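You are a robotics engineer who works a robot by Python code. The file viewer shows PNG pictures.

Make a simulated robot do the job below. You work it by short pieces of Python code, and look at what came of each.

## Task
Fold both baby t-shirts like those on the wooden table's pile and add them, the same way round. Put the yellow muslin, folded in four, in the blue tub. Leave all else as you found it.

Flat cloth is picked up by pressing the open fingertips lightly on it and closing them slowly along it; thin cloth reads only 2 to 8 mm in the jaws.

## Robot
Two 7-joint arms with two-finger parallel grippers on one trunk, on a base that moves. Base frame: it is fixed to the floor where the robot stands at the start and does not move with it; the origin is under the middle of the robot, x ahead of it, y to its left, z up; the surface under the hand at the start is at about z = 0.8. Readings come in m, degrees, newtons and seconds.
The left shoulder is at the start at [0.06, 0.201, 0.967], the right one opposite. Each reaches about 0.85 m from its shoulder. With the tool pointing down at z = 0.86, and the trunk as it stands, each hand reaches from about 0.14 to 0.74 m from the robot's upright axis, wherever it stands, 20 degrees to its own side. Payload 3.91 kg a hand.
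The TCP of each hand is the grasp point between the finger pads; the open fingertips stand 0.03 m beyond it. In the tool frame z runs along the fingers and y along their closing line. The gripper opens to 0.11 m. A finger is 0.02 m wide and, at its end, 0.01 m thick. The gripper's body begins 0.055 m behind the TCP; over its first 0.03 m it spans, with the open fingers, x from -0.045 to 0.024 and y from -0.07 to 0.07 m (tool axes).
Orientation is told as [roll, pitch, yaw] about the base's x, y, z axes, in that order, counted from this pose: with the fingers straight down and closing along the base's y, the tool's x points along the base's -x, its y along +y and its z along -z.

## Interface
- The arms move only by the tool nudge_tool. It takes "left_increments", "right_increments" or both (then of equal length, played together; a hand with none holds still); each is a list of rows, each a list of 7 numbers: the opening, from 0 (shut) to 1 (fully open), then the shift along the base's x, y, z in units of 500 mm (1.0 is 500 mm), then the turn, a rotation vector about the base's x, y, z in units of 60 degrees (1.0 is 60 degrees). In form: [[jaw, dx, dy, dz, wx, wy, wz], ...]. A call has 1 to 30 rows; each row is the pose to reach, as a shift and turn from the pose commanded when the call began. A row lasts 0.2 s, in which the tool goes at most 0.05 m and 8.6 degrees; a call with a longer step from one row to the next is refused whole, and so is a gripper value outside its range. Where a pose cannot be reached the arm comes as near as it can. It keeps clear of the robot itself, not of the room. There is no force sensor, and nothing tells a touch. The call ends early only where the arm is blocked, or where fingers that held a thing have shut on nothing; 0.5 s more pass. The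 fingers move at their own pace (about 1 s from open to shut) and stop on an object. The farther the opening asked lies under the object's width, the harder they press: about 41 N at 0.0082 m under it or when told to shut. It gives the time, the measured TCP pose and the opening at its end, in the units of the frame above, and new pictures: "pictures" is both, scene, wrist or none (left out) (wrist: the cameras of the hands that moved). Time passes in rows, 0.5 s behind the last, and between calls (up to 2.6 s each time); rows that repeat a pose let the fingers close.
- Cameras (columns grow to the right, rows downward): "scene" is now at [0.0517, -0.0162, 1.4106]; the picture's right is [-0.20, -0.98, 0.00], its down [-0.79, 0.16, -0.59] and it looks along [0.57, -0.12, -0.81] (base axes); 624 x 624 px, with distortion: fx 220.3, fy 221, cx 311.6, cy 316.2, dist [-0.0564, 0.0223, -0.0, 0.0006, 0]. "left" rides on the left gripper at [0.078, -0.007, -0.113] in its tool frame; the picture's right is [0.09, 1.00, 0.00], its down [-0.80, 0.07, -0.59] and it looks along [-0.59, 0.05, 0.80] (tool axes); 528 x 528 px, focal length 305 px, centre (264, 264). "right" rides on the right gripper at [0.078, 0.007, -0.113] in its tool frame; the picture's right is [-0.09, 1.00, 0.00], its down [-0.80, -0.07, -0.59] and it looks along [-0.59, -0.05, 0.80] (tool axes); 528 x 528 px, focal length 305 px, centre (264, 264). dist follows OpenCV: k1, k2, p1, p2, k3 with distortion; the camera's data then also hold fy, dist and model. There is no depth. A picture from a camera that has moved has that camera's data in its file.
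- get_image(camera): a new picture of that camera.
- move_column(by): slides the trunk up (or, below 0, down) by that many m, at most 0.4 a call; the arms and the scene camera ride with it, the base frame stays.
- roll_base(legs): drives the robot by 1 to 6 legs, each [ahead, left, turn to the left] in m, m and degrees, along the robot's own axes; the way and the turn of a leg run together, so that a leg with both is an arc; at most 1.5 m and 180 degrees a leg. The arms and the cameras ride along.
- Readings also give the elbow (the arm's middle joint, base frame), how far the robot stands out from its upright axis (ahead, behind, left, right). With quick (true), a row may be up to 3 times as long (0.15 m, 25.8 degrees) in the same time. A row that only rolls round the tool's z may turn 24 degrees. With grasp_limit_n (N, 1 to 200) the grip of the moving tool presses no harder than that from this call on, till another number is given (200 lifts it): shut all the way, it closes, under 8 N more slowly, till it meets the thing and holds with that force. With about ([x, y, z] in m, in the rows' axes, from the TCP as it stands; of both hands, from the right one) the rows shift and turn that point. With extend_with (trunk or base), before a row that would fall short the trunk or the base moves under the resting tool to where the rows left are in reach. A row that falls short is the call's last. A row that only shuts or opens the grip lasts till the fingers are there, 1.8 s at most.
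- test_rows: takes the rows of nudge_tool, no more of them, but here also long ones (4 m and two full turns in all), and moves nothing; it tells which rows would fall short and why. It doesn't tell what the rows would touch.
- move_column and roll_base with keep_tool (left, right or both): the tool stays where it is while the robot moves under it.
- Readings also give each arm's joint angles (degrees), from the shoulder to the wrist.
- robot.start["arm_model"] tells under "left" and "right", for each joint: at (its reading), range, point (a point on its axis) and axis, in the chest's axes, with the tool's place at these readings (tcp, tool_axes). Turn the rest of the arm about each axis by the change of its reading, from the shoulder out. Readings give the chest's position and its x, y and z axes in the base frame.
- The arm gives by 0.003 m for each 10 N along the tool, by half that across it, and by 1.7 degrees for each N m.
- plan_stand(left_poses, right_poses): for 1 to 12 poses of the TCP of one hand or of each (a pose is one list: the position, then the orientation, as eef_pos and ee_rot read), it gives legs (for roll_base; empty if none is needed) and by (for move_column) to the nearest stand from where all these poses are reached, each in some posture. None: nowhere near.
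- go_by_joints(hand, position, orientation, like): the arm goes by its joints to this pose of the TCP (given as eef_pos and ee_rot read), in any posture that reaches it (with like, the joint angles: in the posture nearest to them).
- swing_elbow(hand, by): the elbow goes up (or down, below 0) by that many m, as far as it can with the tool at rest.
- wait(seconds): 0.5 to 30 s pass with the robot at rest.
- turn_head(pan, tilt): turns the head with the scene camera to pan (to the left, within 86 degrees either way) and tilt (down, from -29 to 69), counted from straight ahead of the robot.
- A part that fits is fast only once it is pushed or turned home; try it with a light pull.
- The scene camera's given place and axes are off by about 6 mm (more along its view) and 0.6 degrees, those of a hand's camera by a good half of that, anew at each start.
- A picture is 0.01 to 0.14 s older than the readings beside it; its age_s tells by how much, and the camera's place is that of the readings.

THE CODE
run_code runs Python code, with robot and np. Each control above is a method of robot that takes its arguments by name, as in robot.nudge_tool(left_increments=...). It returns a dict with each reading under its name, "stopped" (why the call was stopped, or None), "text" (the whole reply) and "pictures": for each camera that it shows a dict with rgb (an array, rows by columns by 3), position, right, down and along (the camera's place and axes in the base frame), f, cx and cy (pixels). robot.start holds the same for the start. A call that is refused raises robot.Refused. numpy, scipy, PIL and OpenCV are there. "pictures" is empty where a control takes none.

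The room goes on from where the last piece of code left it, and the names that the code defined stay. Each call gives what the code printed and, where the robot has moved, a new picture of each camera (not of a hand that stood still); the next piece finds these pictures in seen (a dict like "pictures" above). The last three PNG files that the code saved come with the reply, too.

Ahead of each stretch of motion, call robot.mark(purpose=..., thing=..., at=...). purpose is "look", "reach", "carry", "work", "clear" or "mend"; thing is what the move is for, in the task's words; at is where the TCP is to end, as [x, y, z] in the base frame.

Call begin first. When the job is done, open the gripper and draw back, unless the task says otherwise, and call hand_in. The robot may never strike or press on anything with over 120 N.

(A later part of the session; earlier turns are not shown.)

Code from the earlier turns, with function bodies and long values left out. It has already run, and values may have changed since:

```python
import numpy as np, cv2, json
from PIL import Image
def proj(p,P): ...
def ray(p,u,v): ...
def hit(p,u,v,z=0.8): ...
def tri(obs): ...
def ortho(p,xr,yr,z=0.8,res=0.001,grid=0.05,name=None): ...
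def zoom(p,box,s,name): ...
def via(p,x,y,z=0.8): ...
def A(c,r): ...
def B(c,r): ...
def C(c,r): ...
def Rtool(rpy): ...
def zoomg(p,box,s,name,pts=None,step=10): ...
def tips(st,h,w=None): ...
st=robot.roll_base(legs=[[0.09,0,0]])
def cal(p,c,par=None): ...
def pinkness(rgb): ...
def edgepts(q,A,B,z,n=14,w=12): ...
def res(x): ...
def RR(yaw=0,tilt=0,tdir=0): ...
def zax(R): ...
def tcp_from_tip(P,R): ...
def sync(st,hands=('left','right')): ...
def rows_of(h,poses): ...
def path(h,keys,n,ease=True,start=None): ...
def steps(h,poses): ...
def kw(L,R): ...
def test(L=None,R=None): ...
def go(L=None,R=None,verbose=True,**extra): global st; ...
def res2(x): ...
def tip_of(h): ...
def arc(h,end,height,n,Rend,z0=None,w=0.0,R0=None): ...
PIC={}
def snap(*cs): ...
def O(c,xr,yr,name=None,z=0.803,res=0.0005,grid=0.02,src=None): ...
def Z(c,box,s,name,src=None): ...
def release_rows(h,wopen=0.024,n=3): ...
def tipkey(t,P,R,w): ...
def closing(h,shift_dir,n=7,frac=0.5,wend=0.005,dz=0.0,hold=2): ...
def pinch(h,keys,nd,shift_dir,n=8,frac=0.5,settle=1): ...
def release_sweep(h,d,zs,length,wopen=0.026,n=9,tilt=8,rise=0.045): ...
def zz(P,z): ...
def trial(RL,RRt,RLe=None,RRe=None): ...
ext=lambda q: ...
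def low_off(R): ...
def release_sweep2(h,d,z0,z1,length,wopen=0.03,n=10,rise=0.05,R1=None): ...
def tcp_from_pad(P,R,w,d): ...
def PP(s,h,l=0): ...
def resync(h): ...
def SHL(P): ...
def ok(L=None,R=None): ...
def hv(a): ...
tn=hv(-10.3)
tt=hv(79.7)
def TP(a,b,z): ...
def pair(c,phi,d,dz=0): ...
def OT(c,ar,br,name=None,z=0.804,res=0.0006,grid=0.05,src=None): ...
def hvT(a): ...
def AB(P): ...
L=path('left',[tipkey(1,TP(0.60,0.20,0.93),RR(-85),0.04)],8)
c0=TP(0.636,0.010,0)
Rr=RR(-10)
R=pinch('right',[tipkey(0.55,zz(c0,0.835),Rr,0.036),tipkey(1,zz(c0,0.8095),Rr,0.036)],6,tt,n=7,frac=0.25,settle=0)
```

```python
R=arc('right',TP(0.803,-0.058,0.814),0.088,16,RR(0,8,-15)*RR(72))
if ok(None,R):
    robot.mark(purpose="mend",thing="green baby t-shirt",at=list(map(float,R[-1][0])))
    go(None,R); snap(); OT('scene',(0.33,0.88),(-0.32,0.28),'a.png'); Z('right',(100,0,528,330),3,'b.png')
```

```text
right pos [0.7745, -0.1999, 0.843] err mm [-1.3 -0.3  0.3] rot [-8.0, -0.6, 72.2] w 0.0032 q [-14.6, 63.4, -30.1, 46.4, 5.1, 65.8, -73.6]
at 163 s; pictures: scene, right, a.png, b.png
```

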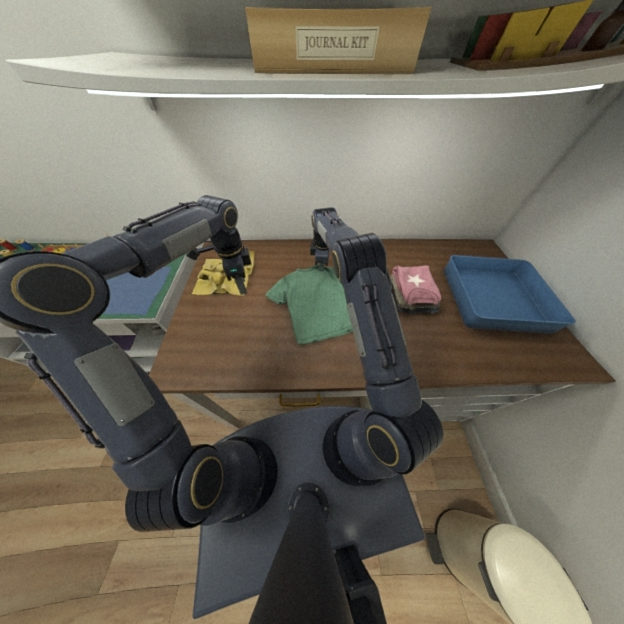

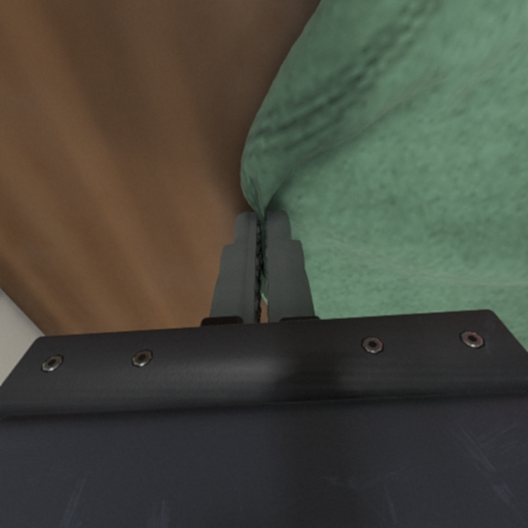

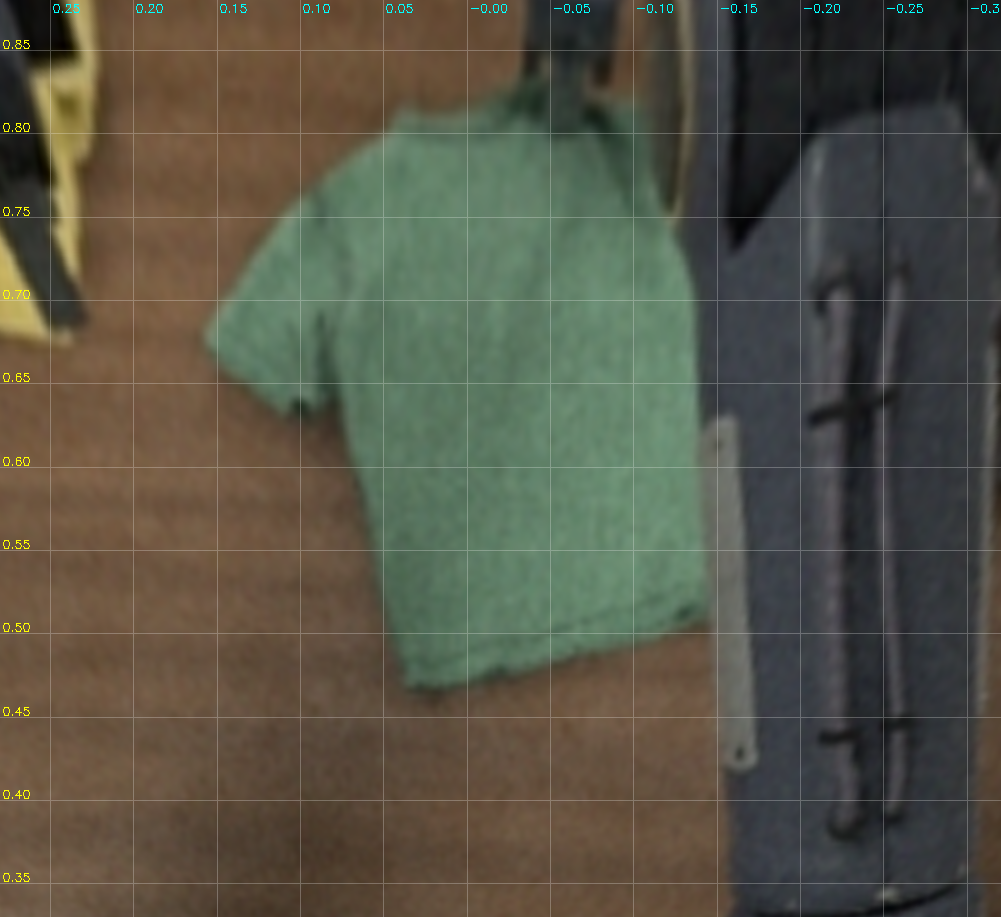

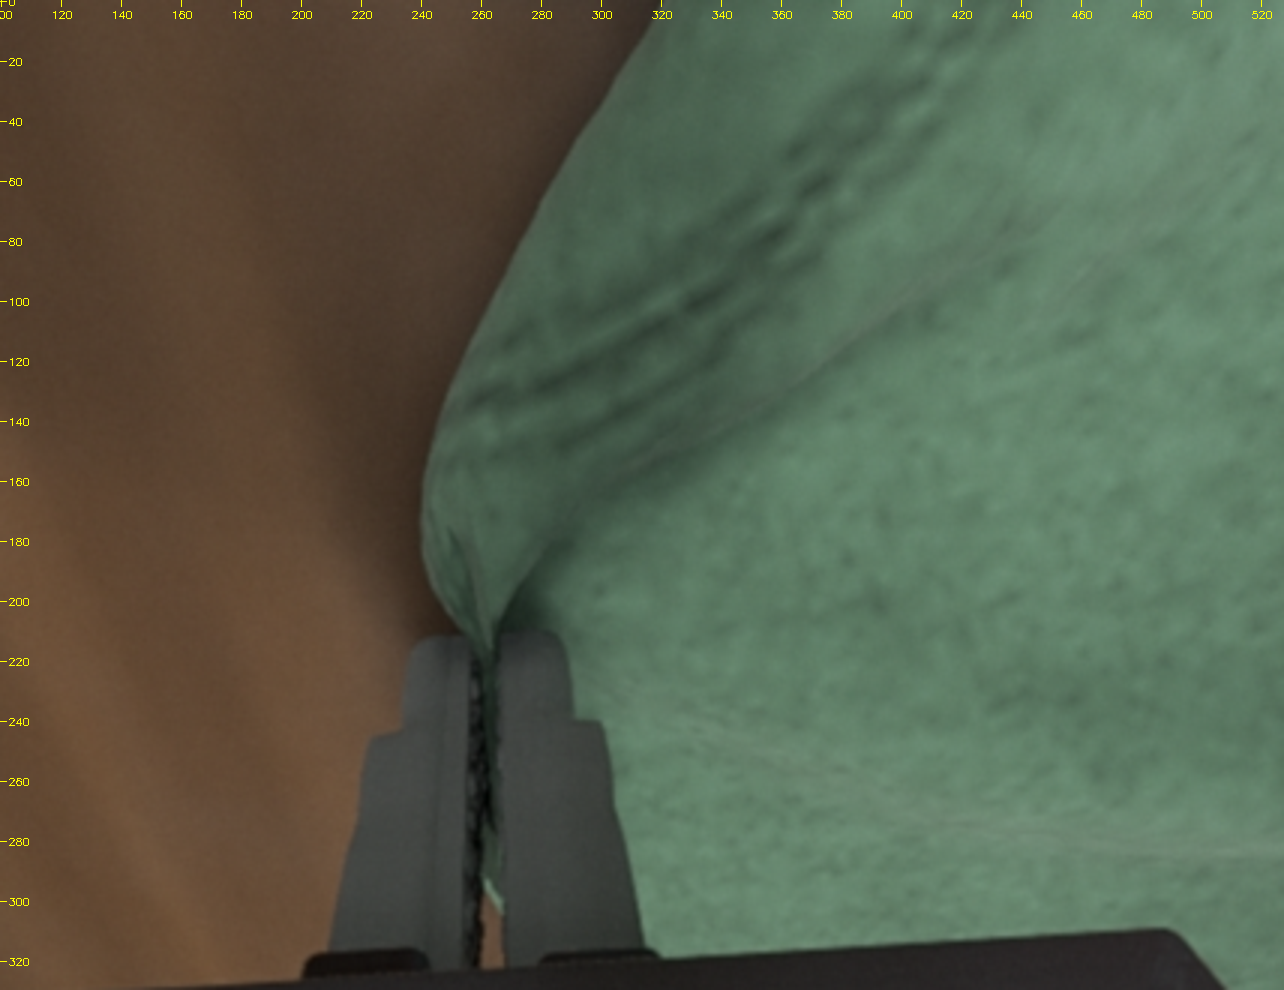

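```python
R=release_sweep2('right',hvT(-5),0.811,0.810,0.022,wopen=0.024,n=5,rise=0.04,R1=RR(0,14,-15)*RR(72))
R+=path('right',[tipkey(1,TP(0.75,-0.17,0.92),RR(15,0,0),0.04)],10,start=R[-1])
L=path('left',[tipkey(1,TP(0.60,0.14,0.92),RR(-10),0.04)],len(R))
if ok(L,R):
    robot.mark(purpose="clear",thing="green baby t-shirt",at=list(map(float,R[-1][0])))
    go(L,R); snap(); OT('scene',(0.33,0.88),(-0.32,0.28),'a.png')
    a=OT('left',(0.44,0.88),(-0.1,0.22),res=0.0005,grid=0.02); b=OT('right',(0.44,0.88),(-0.3,0.1),res=0.0005,grid=0.02)
    Image.fromarray(np.hstack([a,b])).save('b.png')
```

```text
left pos [0.6141, 0.0296, 0.9499] err mm [-1.3 -0.9  0.9] rot [0.0, -0.3, -9.8] w 0.0405 q [-21.4, 42.4, 8.2, 72.5, -24.0, 76.1, 26.2]
right pos [0.7063, -0.3016, 0.9499] err mm [-1.2 -0.2  0.9] rot [0.0, -0.1, 15.3] w 0.0391 q [-14.2, 50.5, -43.4, 49.0, 12.9, 83.6, -31.3]
at 167 s; pictures: scene, right, left, a.png, b.png
```

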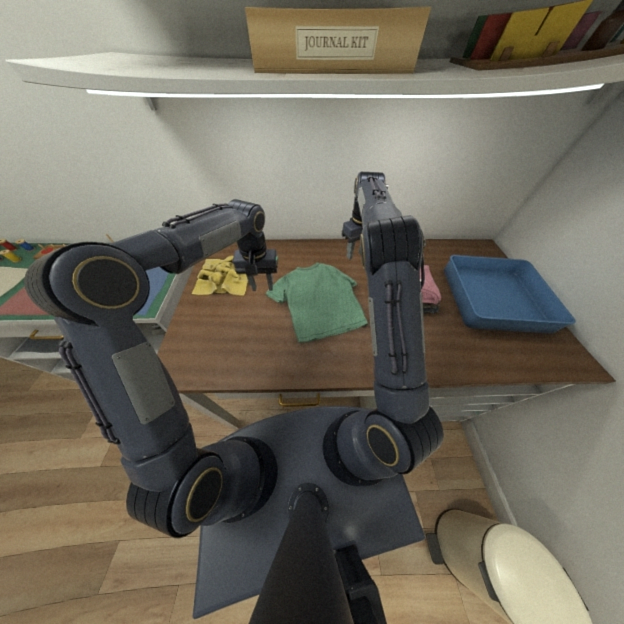

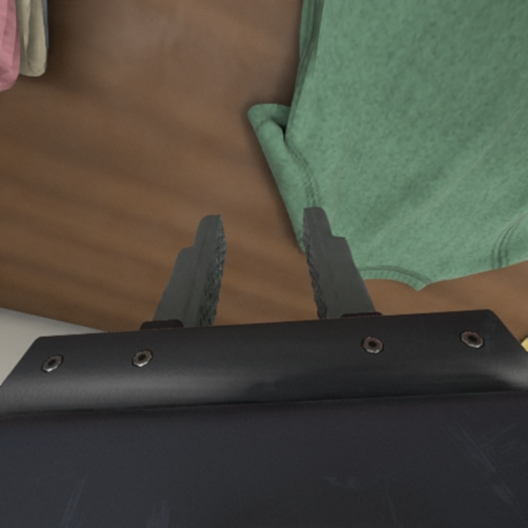

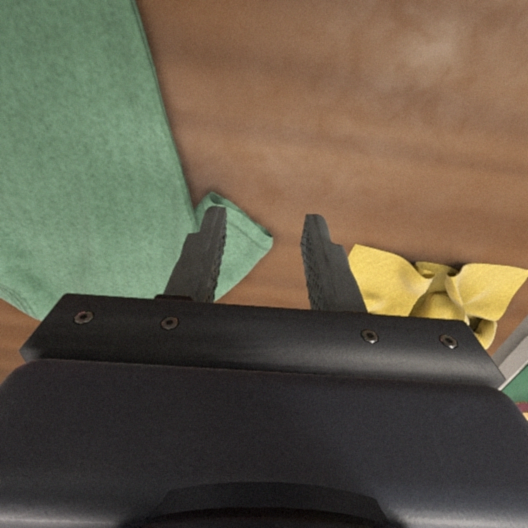

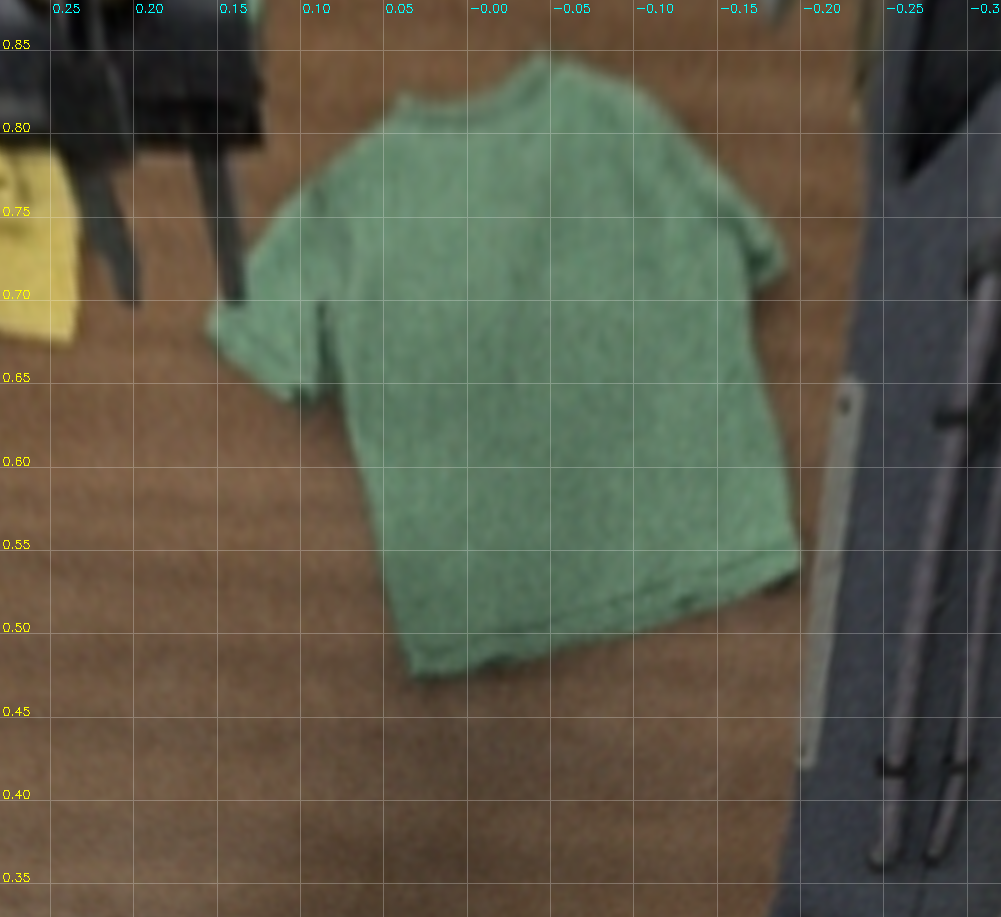

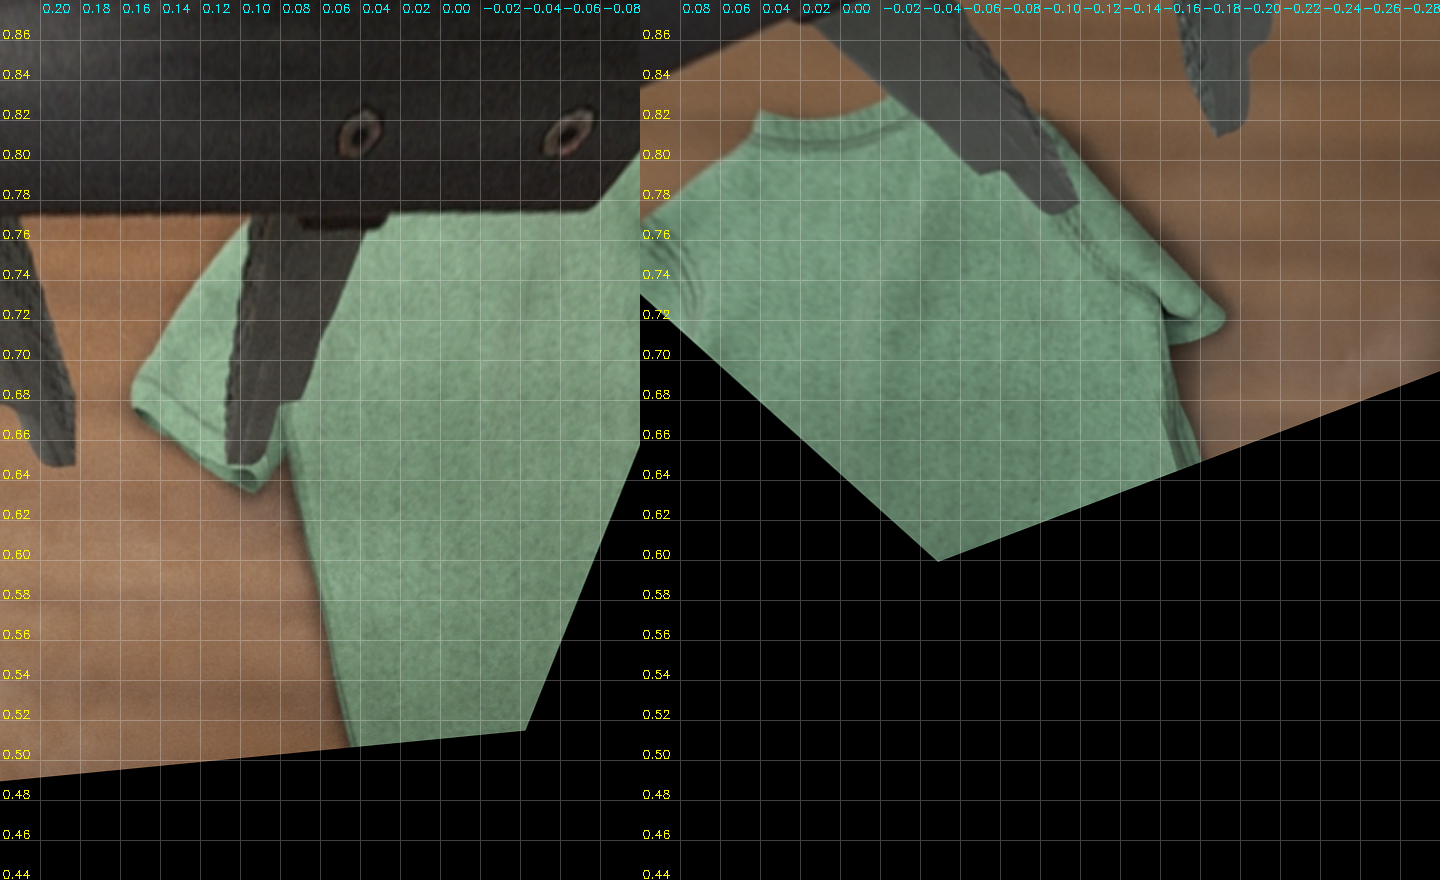

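```python
GO_=TP(0.504,-0.083,0); ge=hv(3.3); gl=hv(93.3); gy=3.3
def GP(s,l,z): return GO_+ge*s+gl*l+[0,0,z]
def trial2(pl,pr,RL,RRt,dl,RLe=None,RRe=None):
    out=[]
    for h,(s,l),Ra,Re,d in(('left',pl,RL,RLe or RL,dl[0]),('right',pr,RRt,RRe or RRt,dl[1])):
        rows=path(h,[tipkey(1,GP(s,l,0.86),Ra,0.04)],6)
        rows+=[(tcp_from_tip(GP(s,l,0.806),Ra),Ra,0.04),(tcp_from_tip(GP(s,l+d/2,0.84),Ra),Ra,0.04),(tcp_from_tip(GP(s,l+d,0.812),Re),Re,0.04),(tcp_from_tip(GP(s,l+d,0.86),Re),Re,0.04)]
        out.append(rows)
    print(robot.test_rows(**kw(*out))['text'][:330])
for tl,tr in[(35,0),(20,0),(10,0),(25,-12)]:
    print('A',tl,tr); trial2((0.015,-0.105),(0.21,-0.128),RR(gy,tl,gy),RR(gy,tr,gy),(0.11,0.15))
for tl,tr in[(32,25),(38,35)]:
    print('B',tl,tr); trial2((0.21,-0.128),(0.015,-0.105),RR(gy,tl,gy),RR(gy,tr,gy),(0.15,0.11))
for tl,tr in[(15,15),(20,25),(25,35)]:
    print('left flap',tl,tr); trial2((0.215,0.16),(0.015,0.105),RR(gy,tl,gy),RR(gy,tr,gy),(-0.23,-0.11))
```

```text
A 35 0
left hand would fall short: row 4 (row 4: the arm would meet the other arm; short by 0.024 m and 3.0 degrees; the last pose is in reach with the trunk moved by 0.05 m; with extend_with the robot looks for a place from which the rows are in reach)
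A 20 0
left hand would fall short: row 4, 5 (row 4: the arm would meet the other arm; short by 0.017 m and 1.0 degrees; another posture of the arm reaches the last pose; with extend_with the robot looks for a place from which the rows are in reach)
A 10 0
left hand would fall short: row 4, 5 (row 4: the arm would meet the other arm; short by 0.018 m and 1.0 degrees; another posture of the arm reaches the last pose; with extend_with the robot looks for a place from which the rows are in reach)
A 25 -12
left hand would fall short: row 4 (row 4: the arm would meet the other arm; short by 0.046 m and 4.0 degrees; another posture of the arm reaches the last pose; with extend_with the robot looks for a place from which the rows are in reach)
B 32 25
left hand would fall short: row 6 (row 6: joint 4 at its end (1 is at the shoulder); short by 0.008 m and 1.0 degrees; another posture of the arm reaches the last pose; with extend_with the robot looks for a place from which the rows are in reach)
B 38 35
every row is in reach
left flap 15 15
left hand would fall short: row 9, 10 (row 9: joint 4 at its end (1 is at the shoulder); short by 0.005 m and 0.0 degrees; the last pose is in reach with the trunk moved by 0.15 m; with extend_with the robot looks for a place from which the rows are in reach)
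left flap 20 25
every row is in reach
left flap 25 35
every row is in reach
at 167 s; pictures: scene
```

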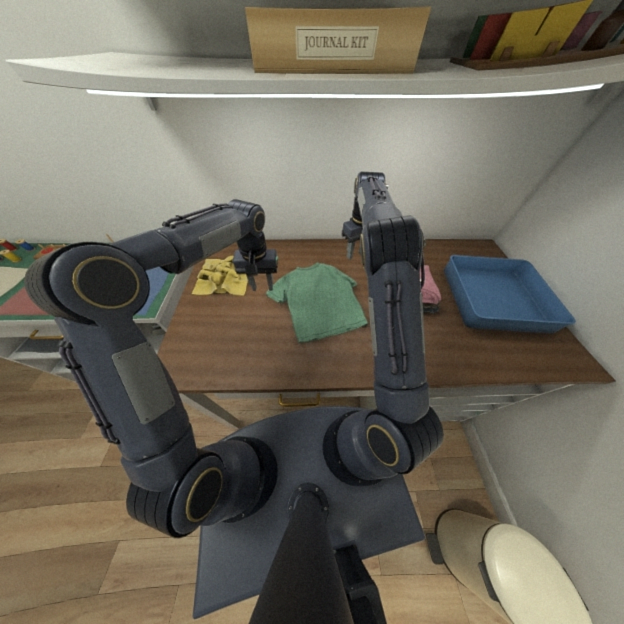

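```python
RLg=RR(gy,22,gy); RRg=RR(gy,0,gy)
L=path('left',[tipkey(0.45,GP(0.03,0.06,0.858),RR(gy,22,gy-20),0.036),tipkey(1,GP(0.022,-0.108,0.85),RLg,0.034)],14)
R=path('right',[tipkey(1,GP(0.212,-0.128,0.86),RRg,0.042)],14)
if ok(L,R):
    robot.mark(purpose="reach",thing="green baby t-shirt",at=list(map(float,R[-1][0])))
    go(L,R); snap(); print(st['left_elbow'],st['right_elbow'])
    def OG(c,sr,lr,name=None,z=0.806,res=0.0004,grid=0.02,src=None):
        q=dict(cal((src or PIC)[c],c)); M=np.array([ge,gl,[0,0,1]])
        q['position']=M@(q['position']-GO_)
        for kk in('right','down','along'): q[kk]=M@q[kk]
        return ortho(q,sr,lr,z=z,res=res,grid=grid,name=name)
    a=OG('left',(-0.04,0.16),(-0.18,0.04),res=0.0003); b=OG('right',(0.14,0.34),(-0.2,0.02),res=0.0003)
    Image.fromarray(np.hstack([a,b])).save('b.png')
```

```text
left pos [0.4975, -0.2792, 0.8775] err mm [-0.9 -0.2  0.6] rot [0.0, -21.9, 3.2] w 0.0344 q [-38.7, 78.9, 52.1, 60.7, -81.8, 85.5, 93.7]
right pos [0.6992, -0.2867, 0.8903] err mm [-0.9  0.7  1.3] rot [0.1, -0.2, 3.5] w 0.0422 q [-16.7, 52.6, -44.6, 59.0, 15.1, 73.2, -20.1]
[0.411, 0.028, 1.099] [0.409, -0.2, 1.186]
at 172 s; pictures: scene, right, left, b.png
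```

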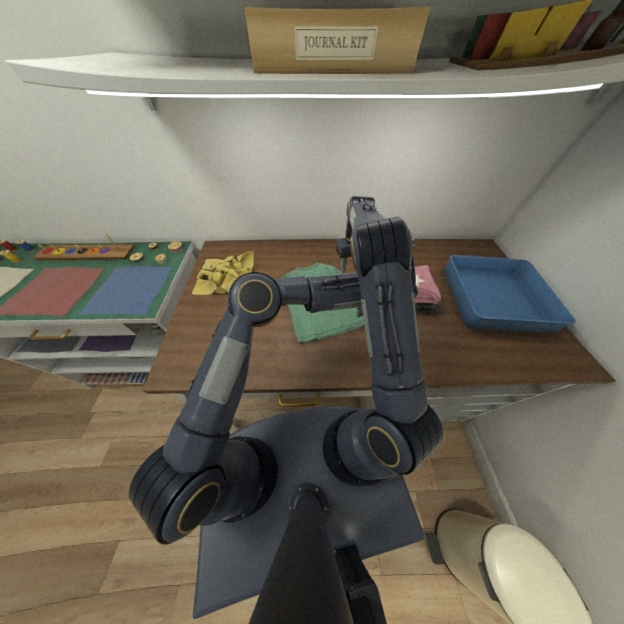

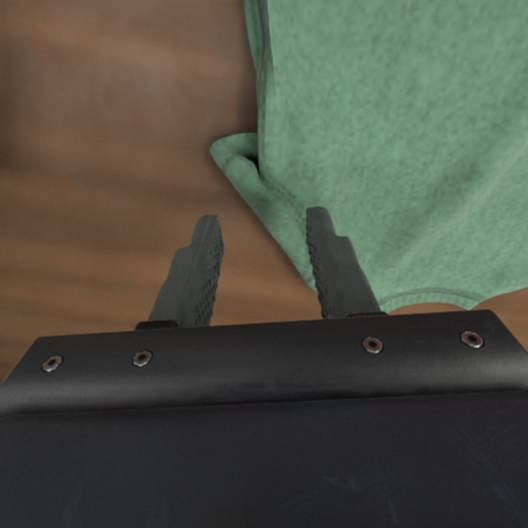

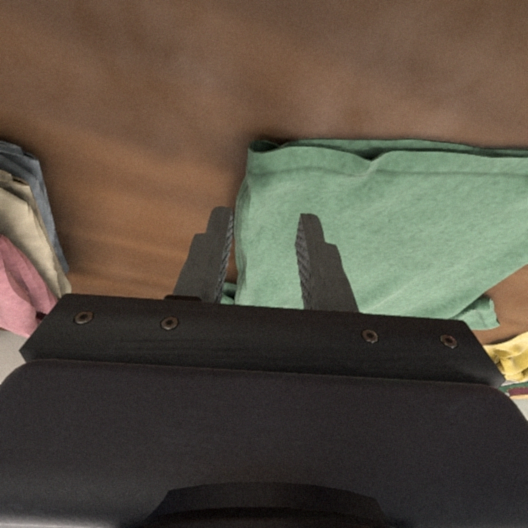

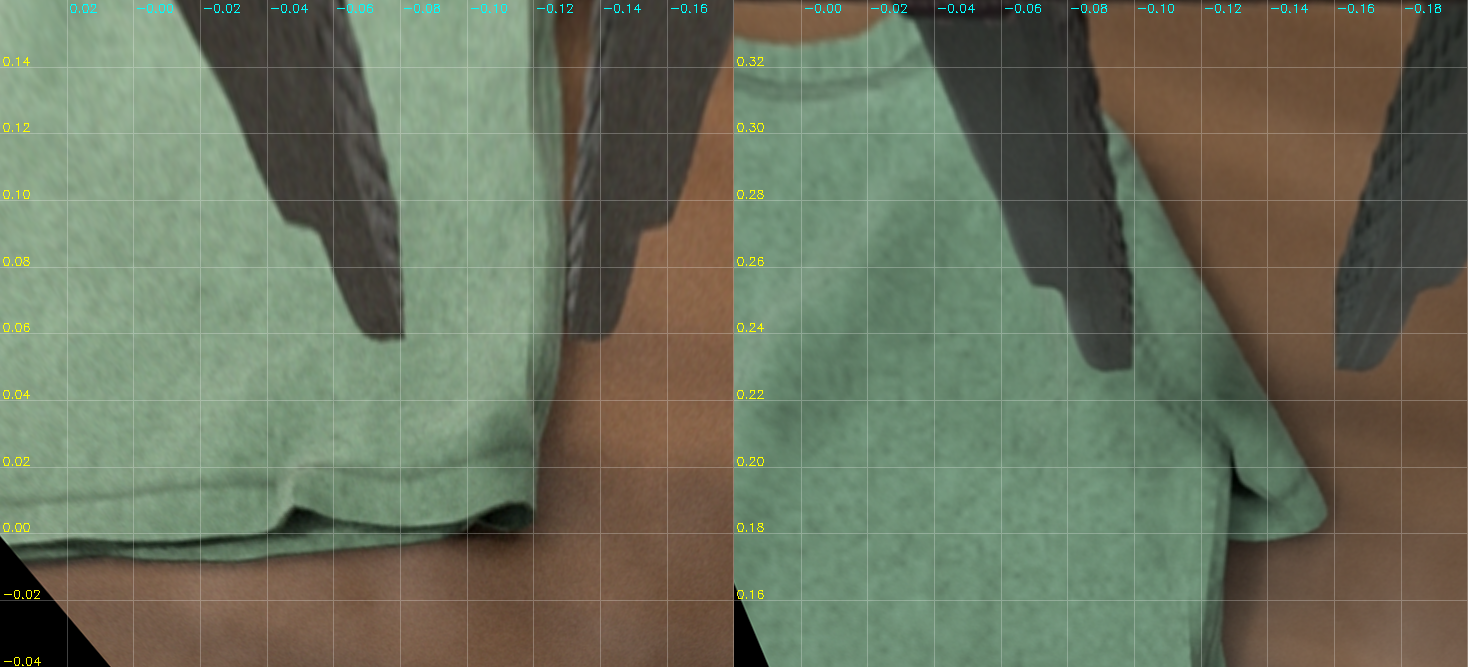

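```python
Z('left',(0,120,130,350),4,'c.png')
cl=GP(0.025,-0.110,0); cr=GP(0.208,-0.131,0)
L=pinch('left',[tipkey(0.55,zz(cl,0.825),RLg,0.034),tipkey(1,zz(cl,0.805),RLg,0.034)],6,gl,n=8,frac=0.5,settle=1)
R=pinch('right',[tipkey(0.55,zz(cr,0.828),RRg,0.042),tipkey(1,zz(cr,0.8045),RRg,0.042)],6,gl,n=8,frac=0.5,settle=1)
if ok(L,R):
    robot.mark(purpose="reach",thing="green baby t-shirt",at=list(map(float,R[-1][0])))
    go(L,R); snap(); Z('left',(150,130,390,320),4,'a.png'); Z('right',(150,100,390,320),4,'b.png')
```

```text
left pos [0.4987, -0.2664, 0.8338] err mm [-1.9 -0.1  1.9] rot [0.1, -22.2, 3.0] w 0.003 q [-35.6, 80.8, 50.1, 66.4, -84.5, 81.3, 97.7]
right pos [0.6942, -0.2714, 0.835] err mm [-1.   0.7  1.5] rot [0.2, 0.2, 3.5] w 0.0036 q [-16.4, 55.9, -42.5, 64.3, 15.8, 65.5, -19.5]
at 177 s; pictures: scene, right, left, c.png, a.png, b.png
```

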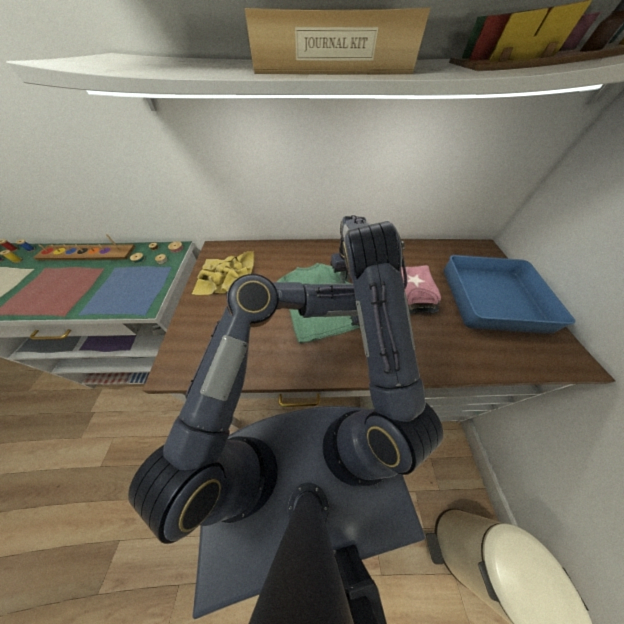

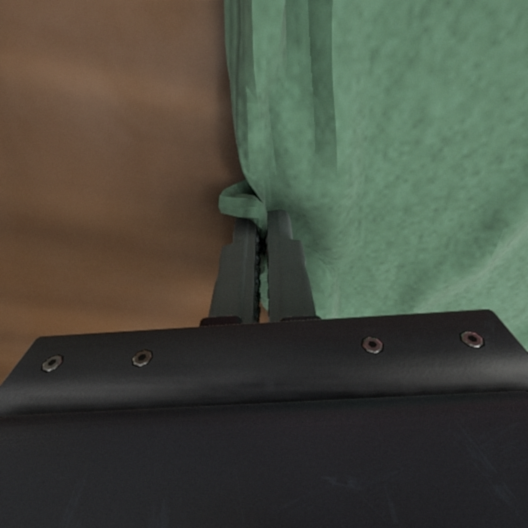

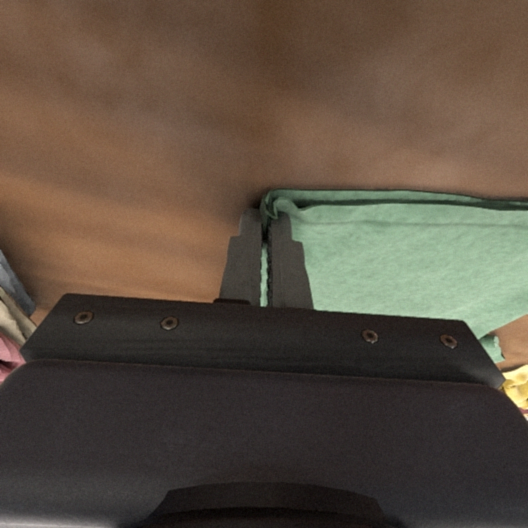

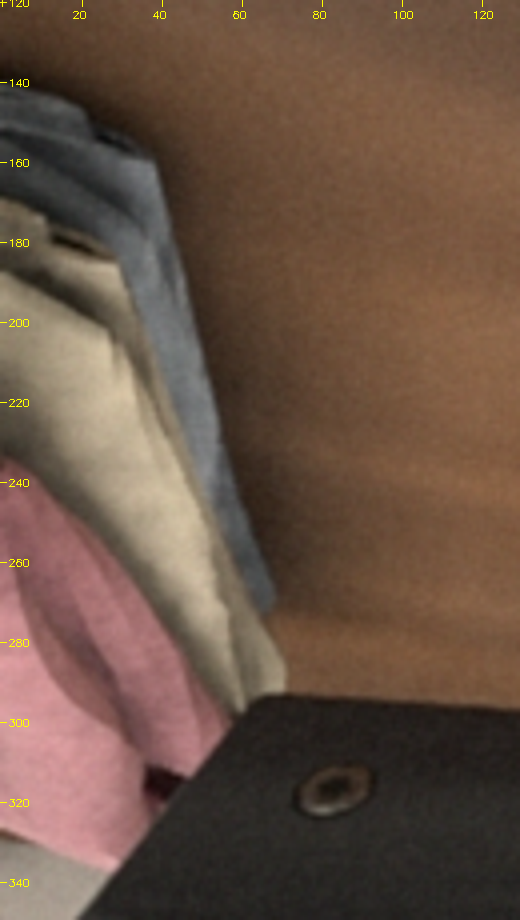

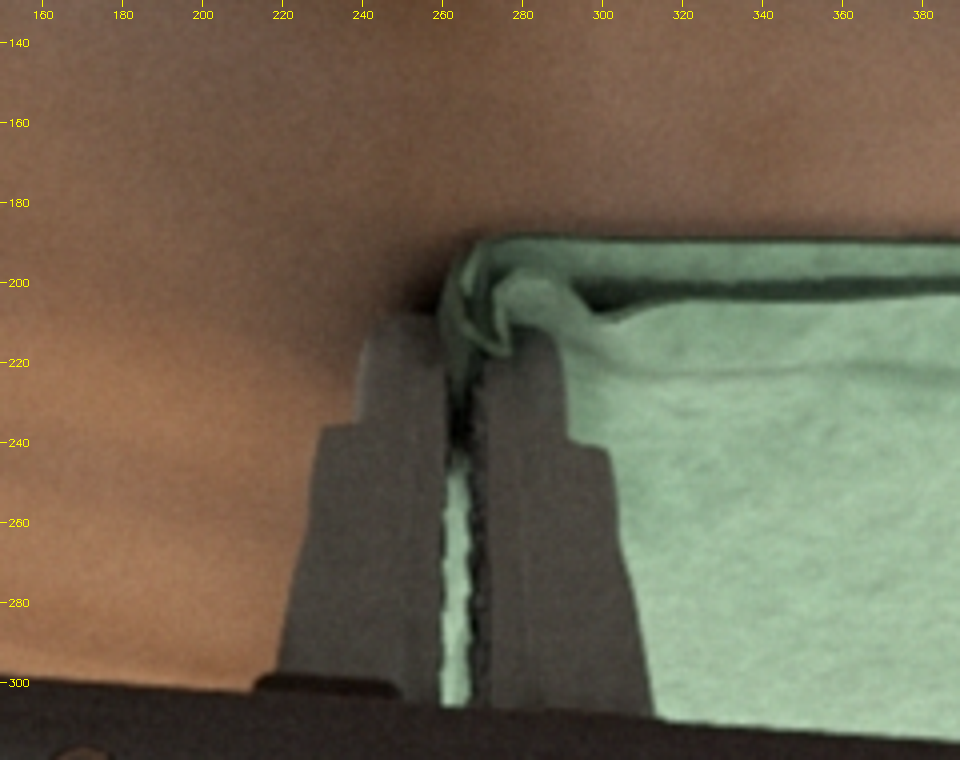

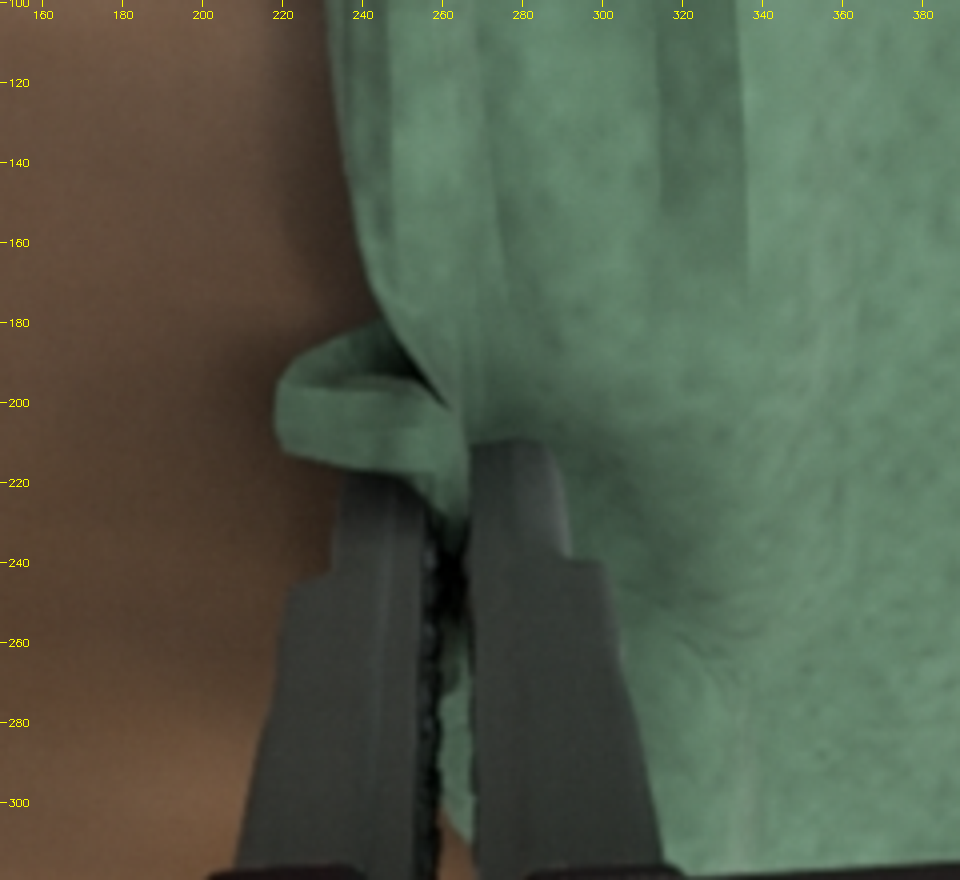

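```python
def SL(P): d=np.array(P)-GO_; return np.round([d@ge,d@gl,P[2]],4)
print(SL(tip_of('left')),SL(tip_of('right')))
L=arc('left',GP(0.025,-0.048,0.816),0.02,10,RLg,z0=0.807)
R=arc('right',GP(0.208,-0.031,0.814),0.038,10,RRg,z0=0.806)
if ok(L,R):
    robot.mark(purpose="work",thing="green baby t-shirt",at=list(map(float,R[-1][0])))
    go(L,R); snap()
    a=OG('left',(-0.04,0.16),(-0.12,0.14),res=0.0004); b=OG('right',(0.14,0.34),(-0.12,0.14),res=0.0004)
    Image.fromarray(np.vstack([b,a])).save('b.png'); OG('scene',(-0.06,0.4),(-0.2,0.25),'a.png',res=0.0006,grid=0.05)
```

```text
[ 0.025  -0.0955  0.805 ] [ 0.208  -0.1125  0.8045]
left pos [0.4968, -0.2184, 0.8439] err mm [-1.1  0.5  1. ] rot [0.1, -22.2, 3.0] w 0.003 q [-29.3, 74.7, 50.9, 78.4, -84.0, 80.6, 101.1]
right pos [0.6897, -0.1902, 0.8438] err mm [-0.8  0.6  0.8] rot [0.1, 0.3, 3.5] w 0.0036 q [-25.6, 57.0, -42.8, 66.7, 16.2, 65.4, -11.5]
at 180 s; pictures: scene, right, left, b.png, a.png
```

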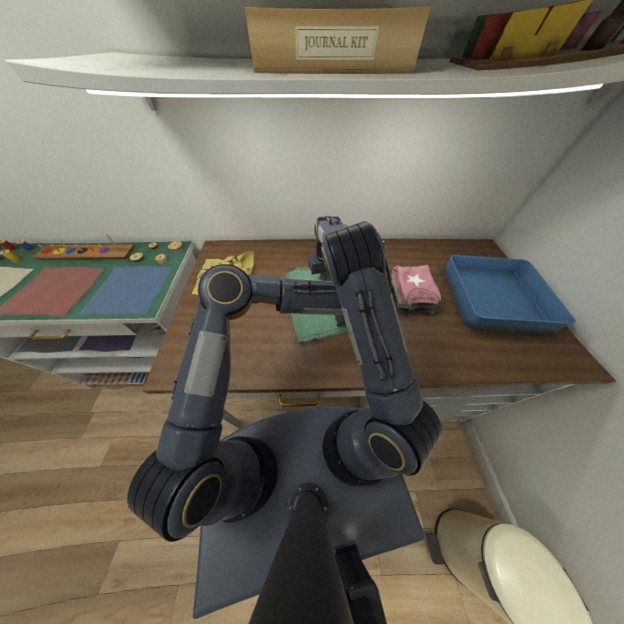

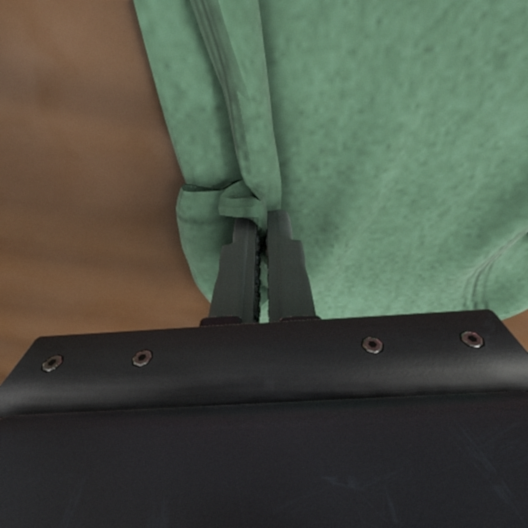

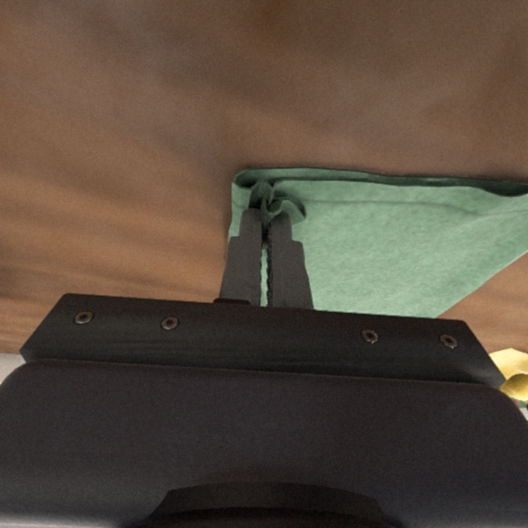

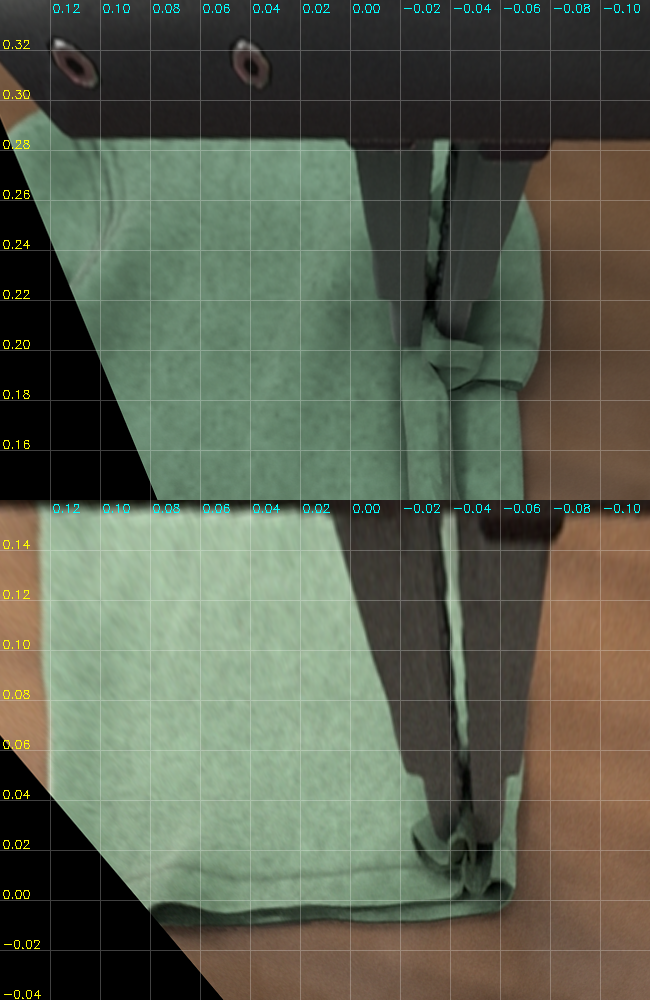

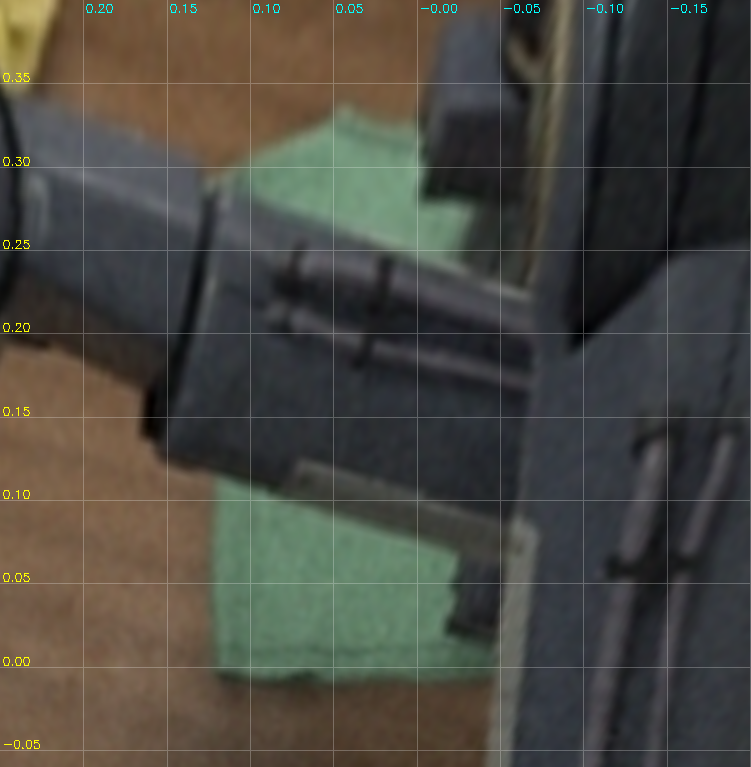

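```python
L=release_sweep2('left',gl,0.8115,0.8105,0.03,wopen=0.022,n=8,rise=0.045)
R=release_sweep2('right',gl,0.814,0.8125,0.06,wopen=0.028,n=8,rise=0.06,R1=RR(0,8,93)*RRg)
if ok(L,R):
    robot.mark(purpose="clear",thing="green baby t-shirt",at=list(map(float,R[-1][0])))
    go(L,R); snap()
    a=OG('left',(-0.04,0.16),(-0.12,0.16),res=0.0004); b=OG('right',(0.14,0.36),(-0.12,0.16),res=0.0004)
    Image.fromarray(np.vstack([b,a])).save('b.png'); OG('scene',(-0.06,0.4),(-0.2,0.25),'a.png',res=0.0006,grid=0.05)
```

```text
left pos [0.4941, -0.1712, 0.886] err mm [-1.1  0.3  0.9] rot [0.1, -22.1, 3.0] w 0.022 q [-23.8, 66.3, 53.8, 87.1, -80.6, 82.2, 100.7]
right pos [0.6851, -0.1145, 0.9038] err mm [-1.   0.4  0.8] rot [8.2, -0.1, 3.5] w 0.0277 q [-30.3, 53.6, -39.9, 63.3, 20.2, 72.8, -6.3]
at 183 s; pictures: scene, right, left, b.png, a.png
```

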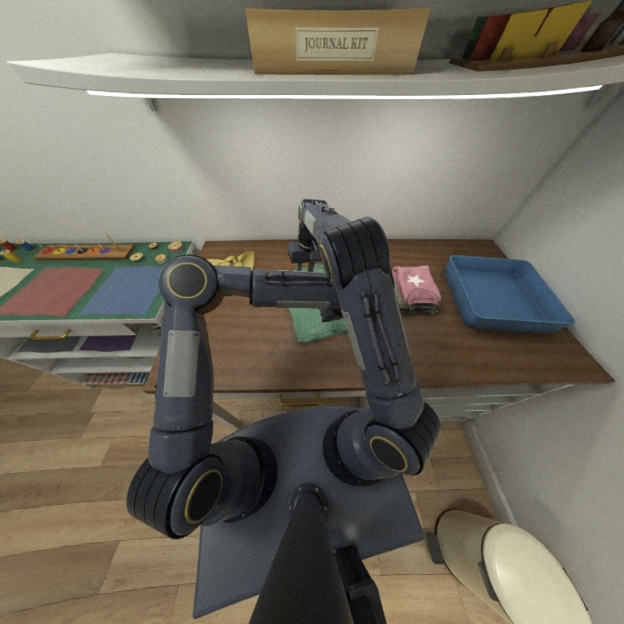

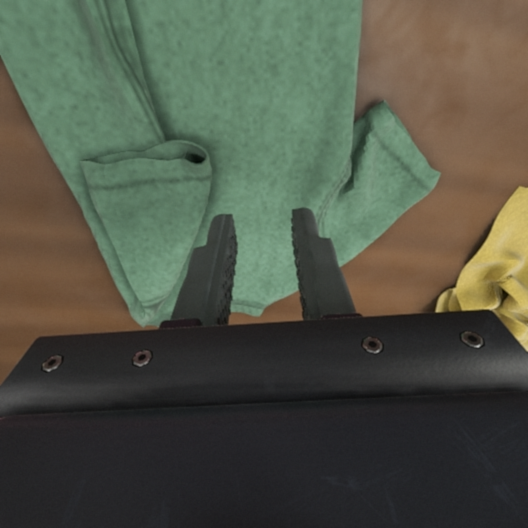

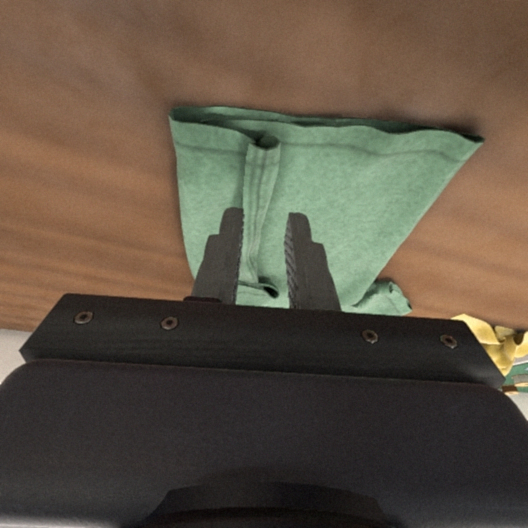

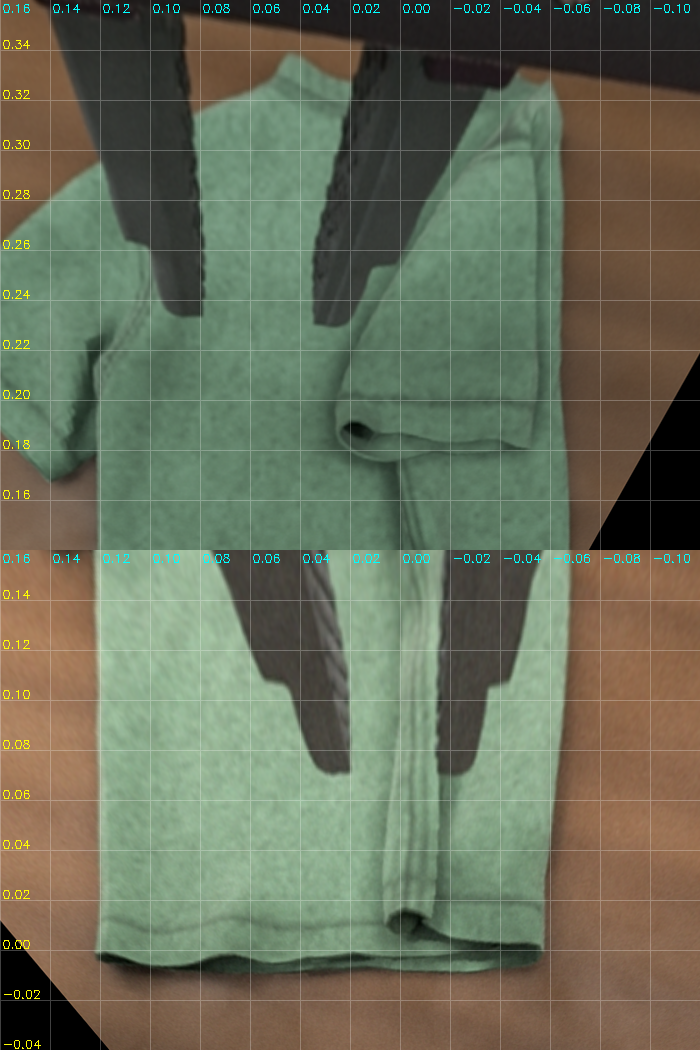

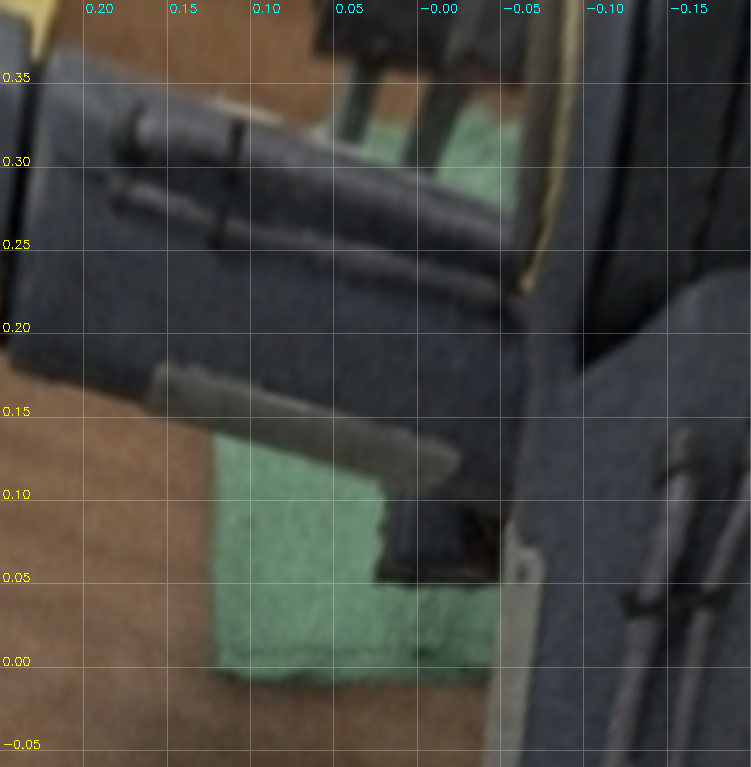

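```python
L=path('left',[tipkey(1,GP(0.022,0.108,0.84),RLg,0.034)],8)
R=path('right',[tipkey(1,GP(0.222,0.156,0.85),RRg,0.04)],8)
if ok(L,R):
    robot.mark(purpose="reach",thing="green baby t-shirt",at=list(map(float,R[-1][0])))
    go(L,R); snap()
    a=OG('left',(-0.04,0.14),(-0.04,0.24),res=0.0004); b=OG('right',(0.14,0.36),(-0.04,0.24),res=0.0004)
    Image.fromarray(np.vstack([b,a])).save('b.png')
```

```text
left pos [0.4852, -0.0632, 0.8675] err mm [-0.7  0.1  0.6] rot [0.0, -22.0, 3.1] w 0.0331 q [-1.6, 67.4, 69.0, 108.4, -90.6, 89.5, 105.2]
right pos [0.6924, -0.0025, 0.8796] err mm [-1.3  0.8  0.6] rot [0.1, -0.2, 3.5] w 0.0388 q [-38.8, 66.2, -40.3, 51.7, 17.8, 75.7, 8.7]
at 187 s; pictures: scene, right, left, b.png
```

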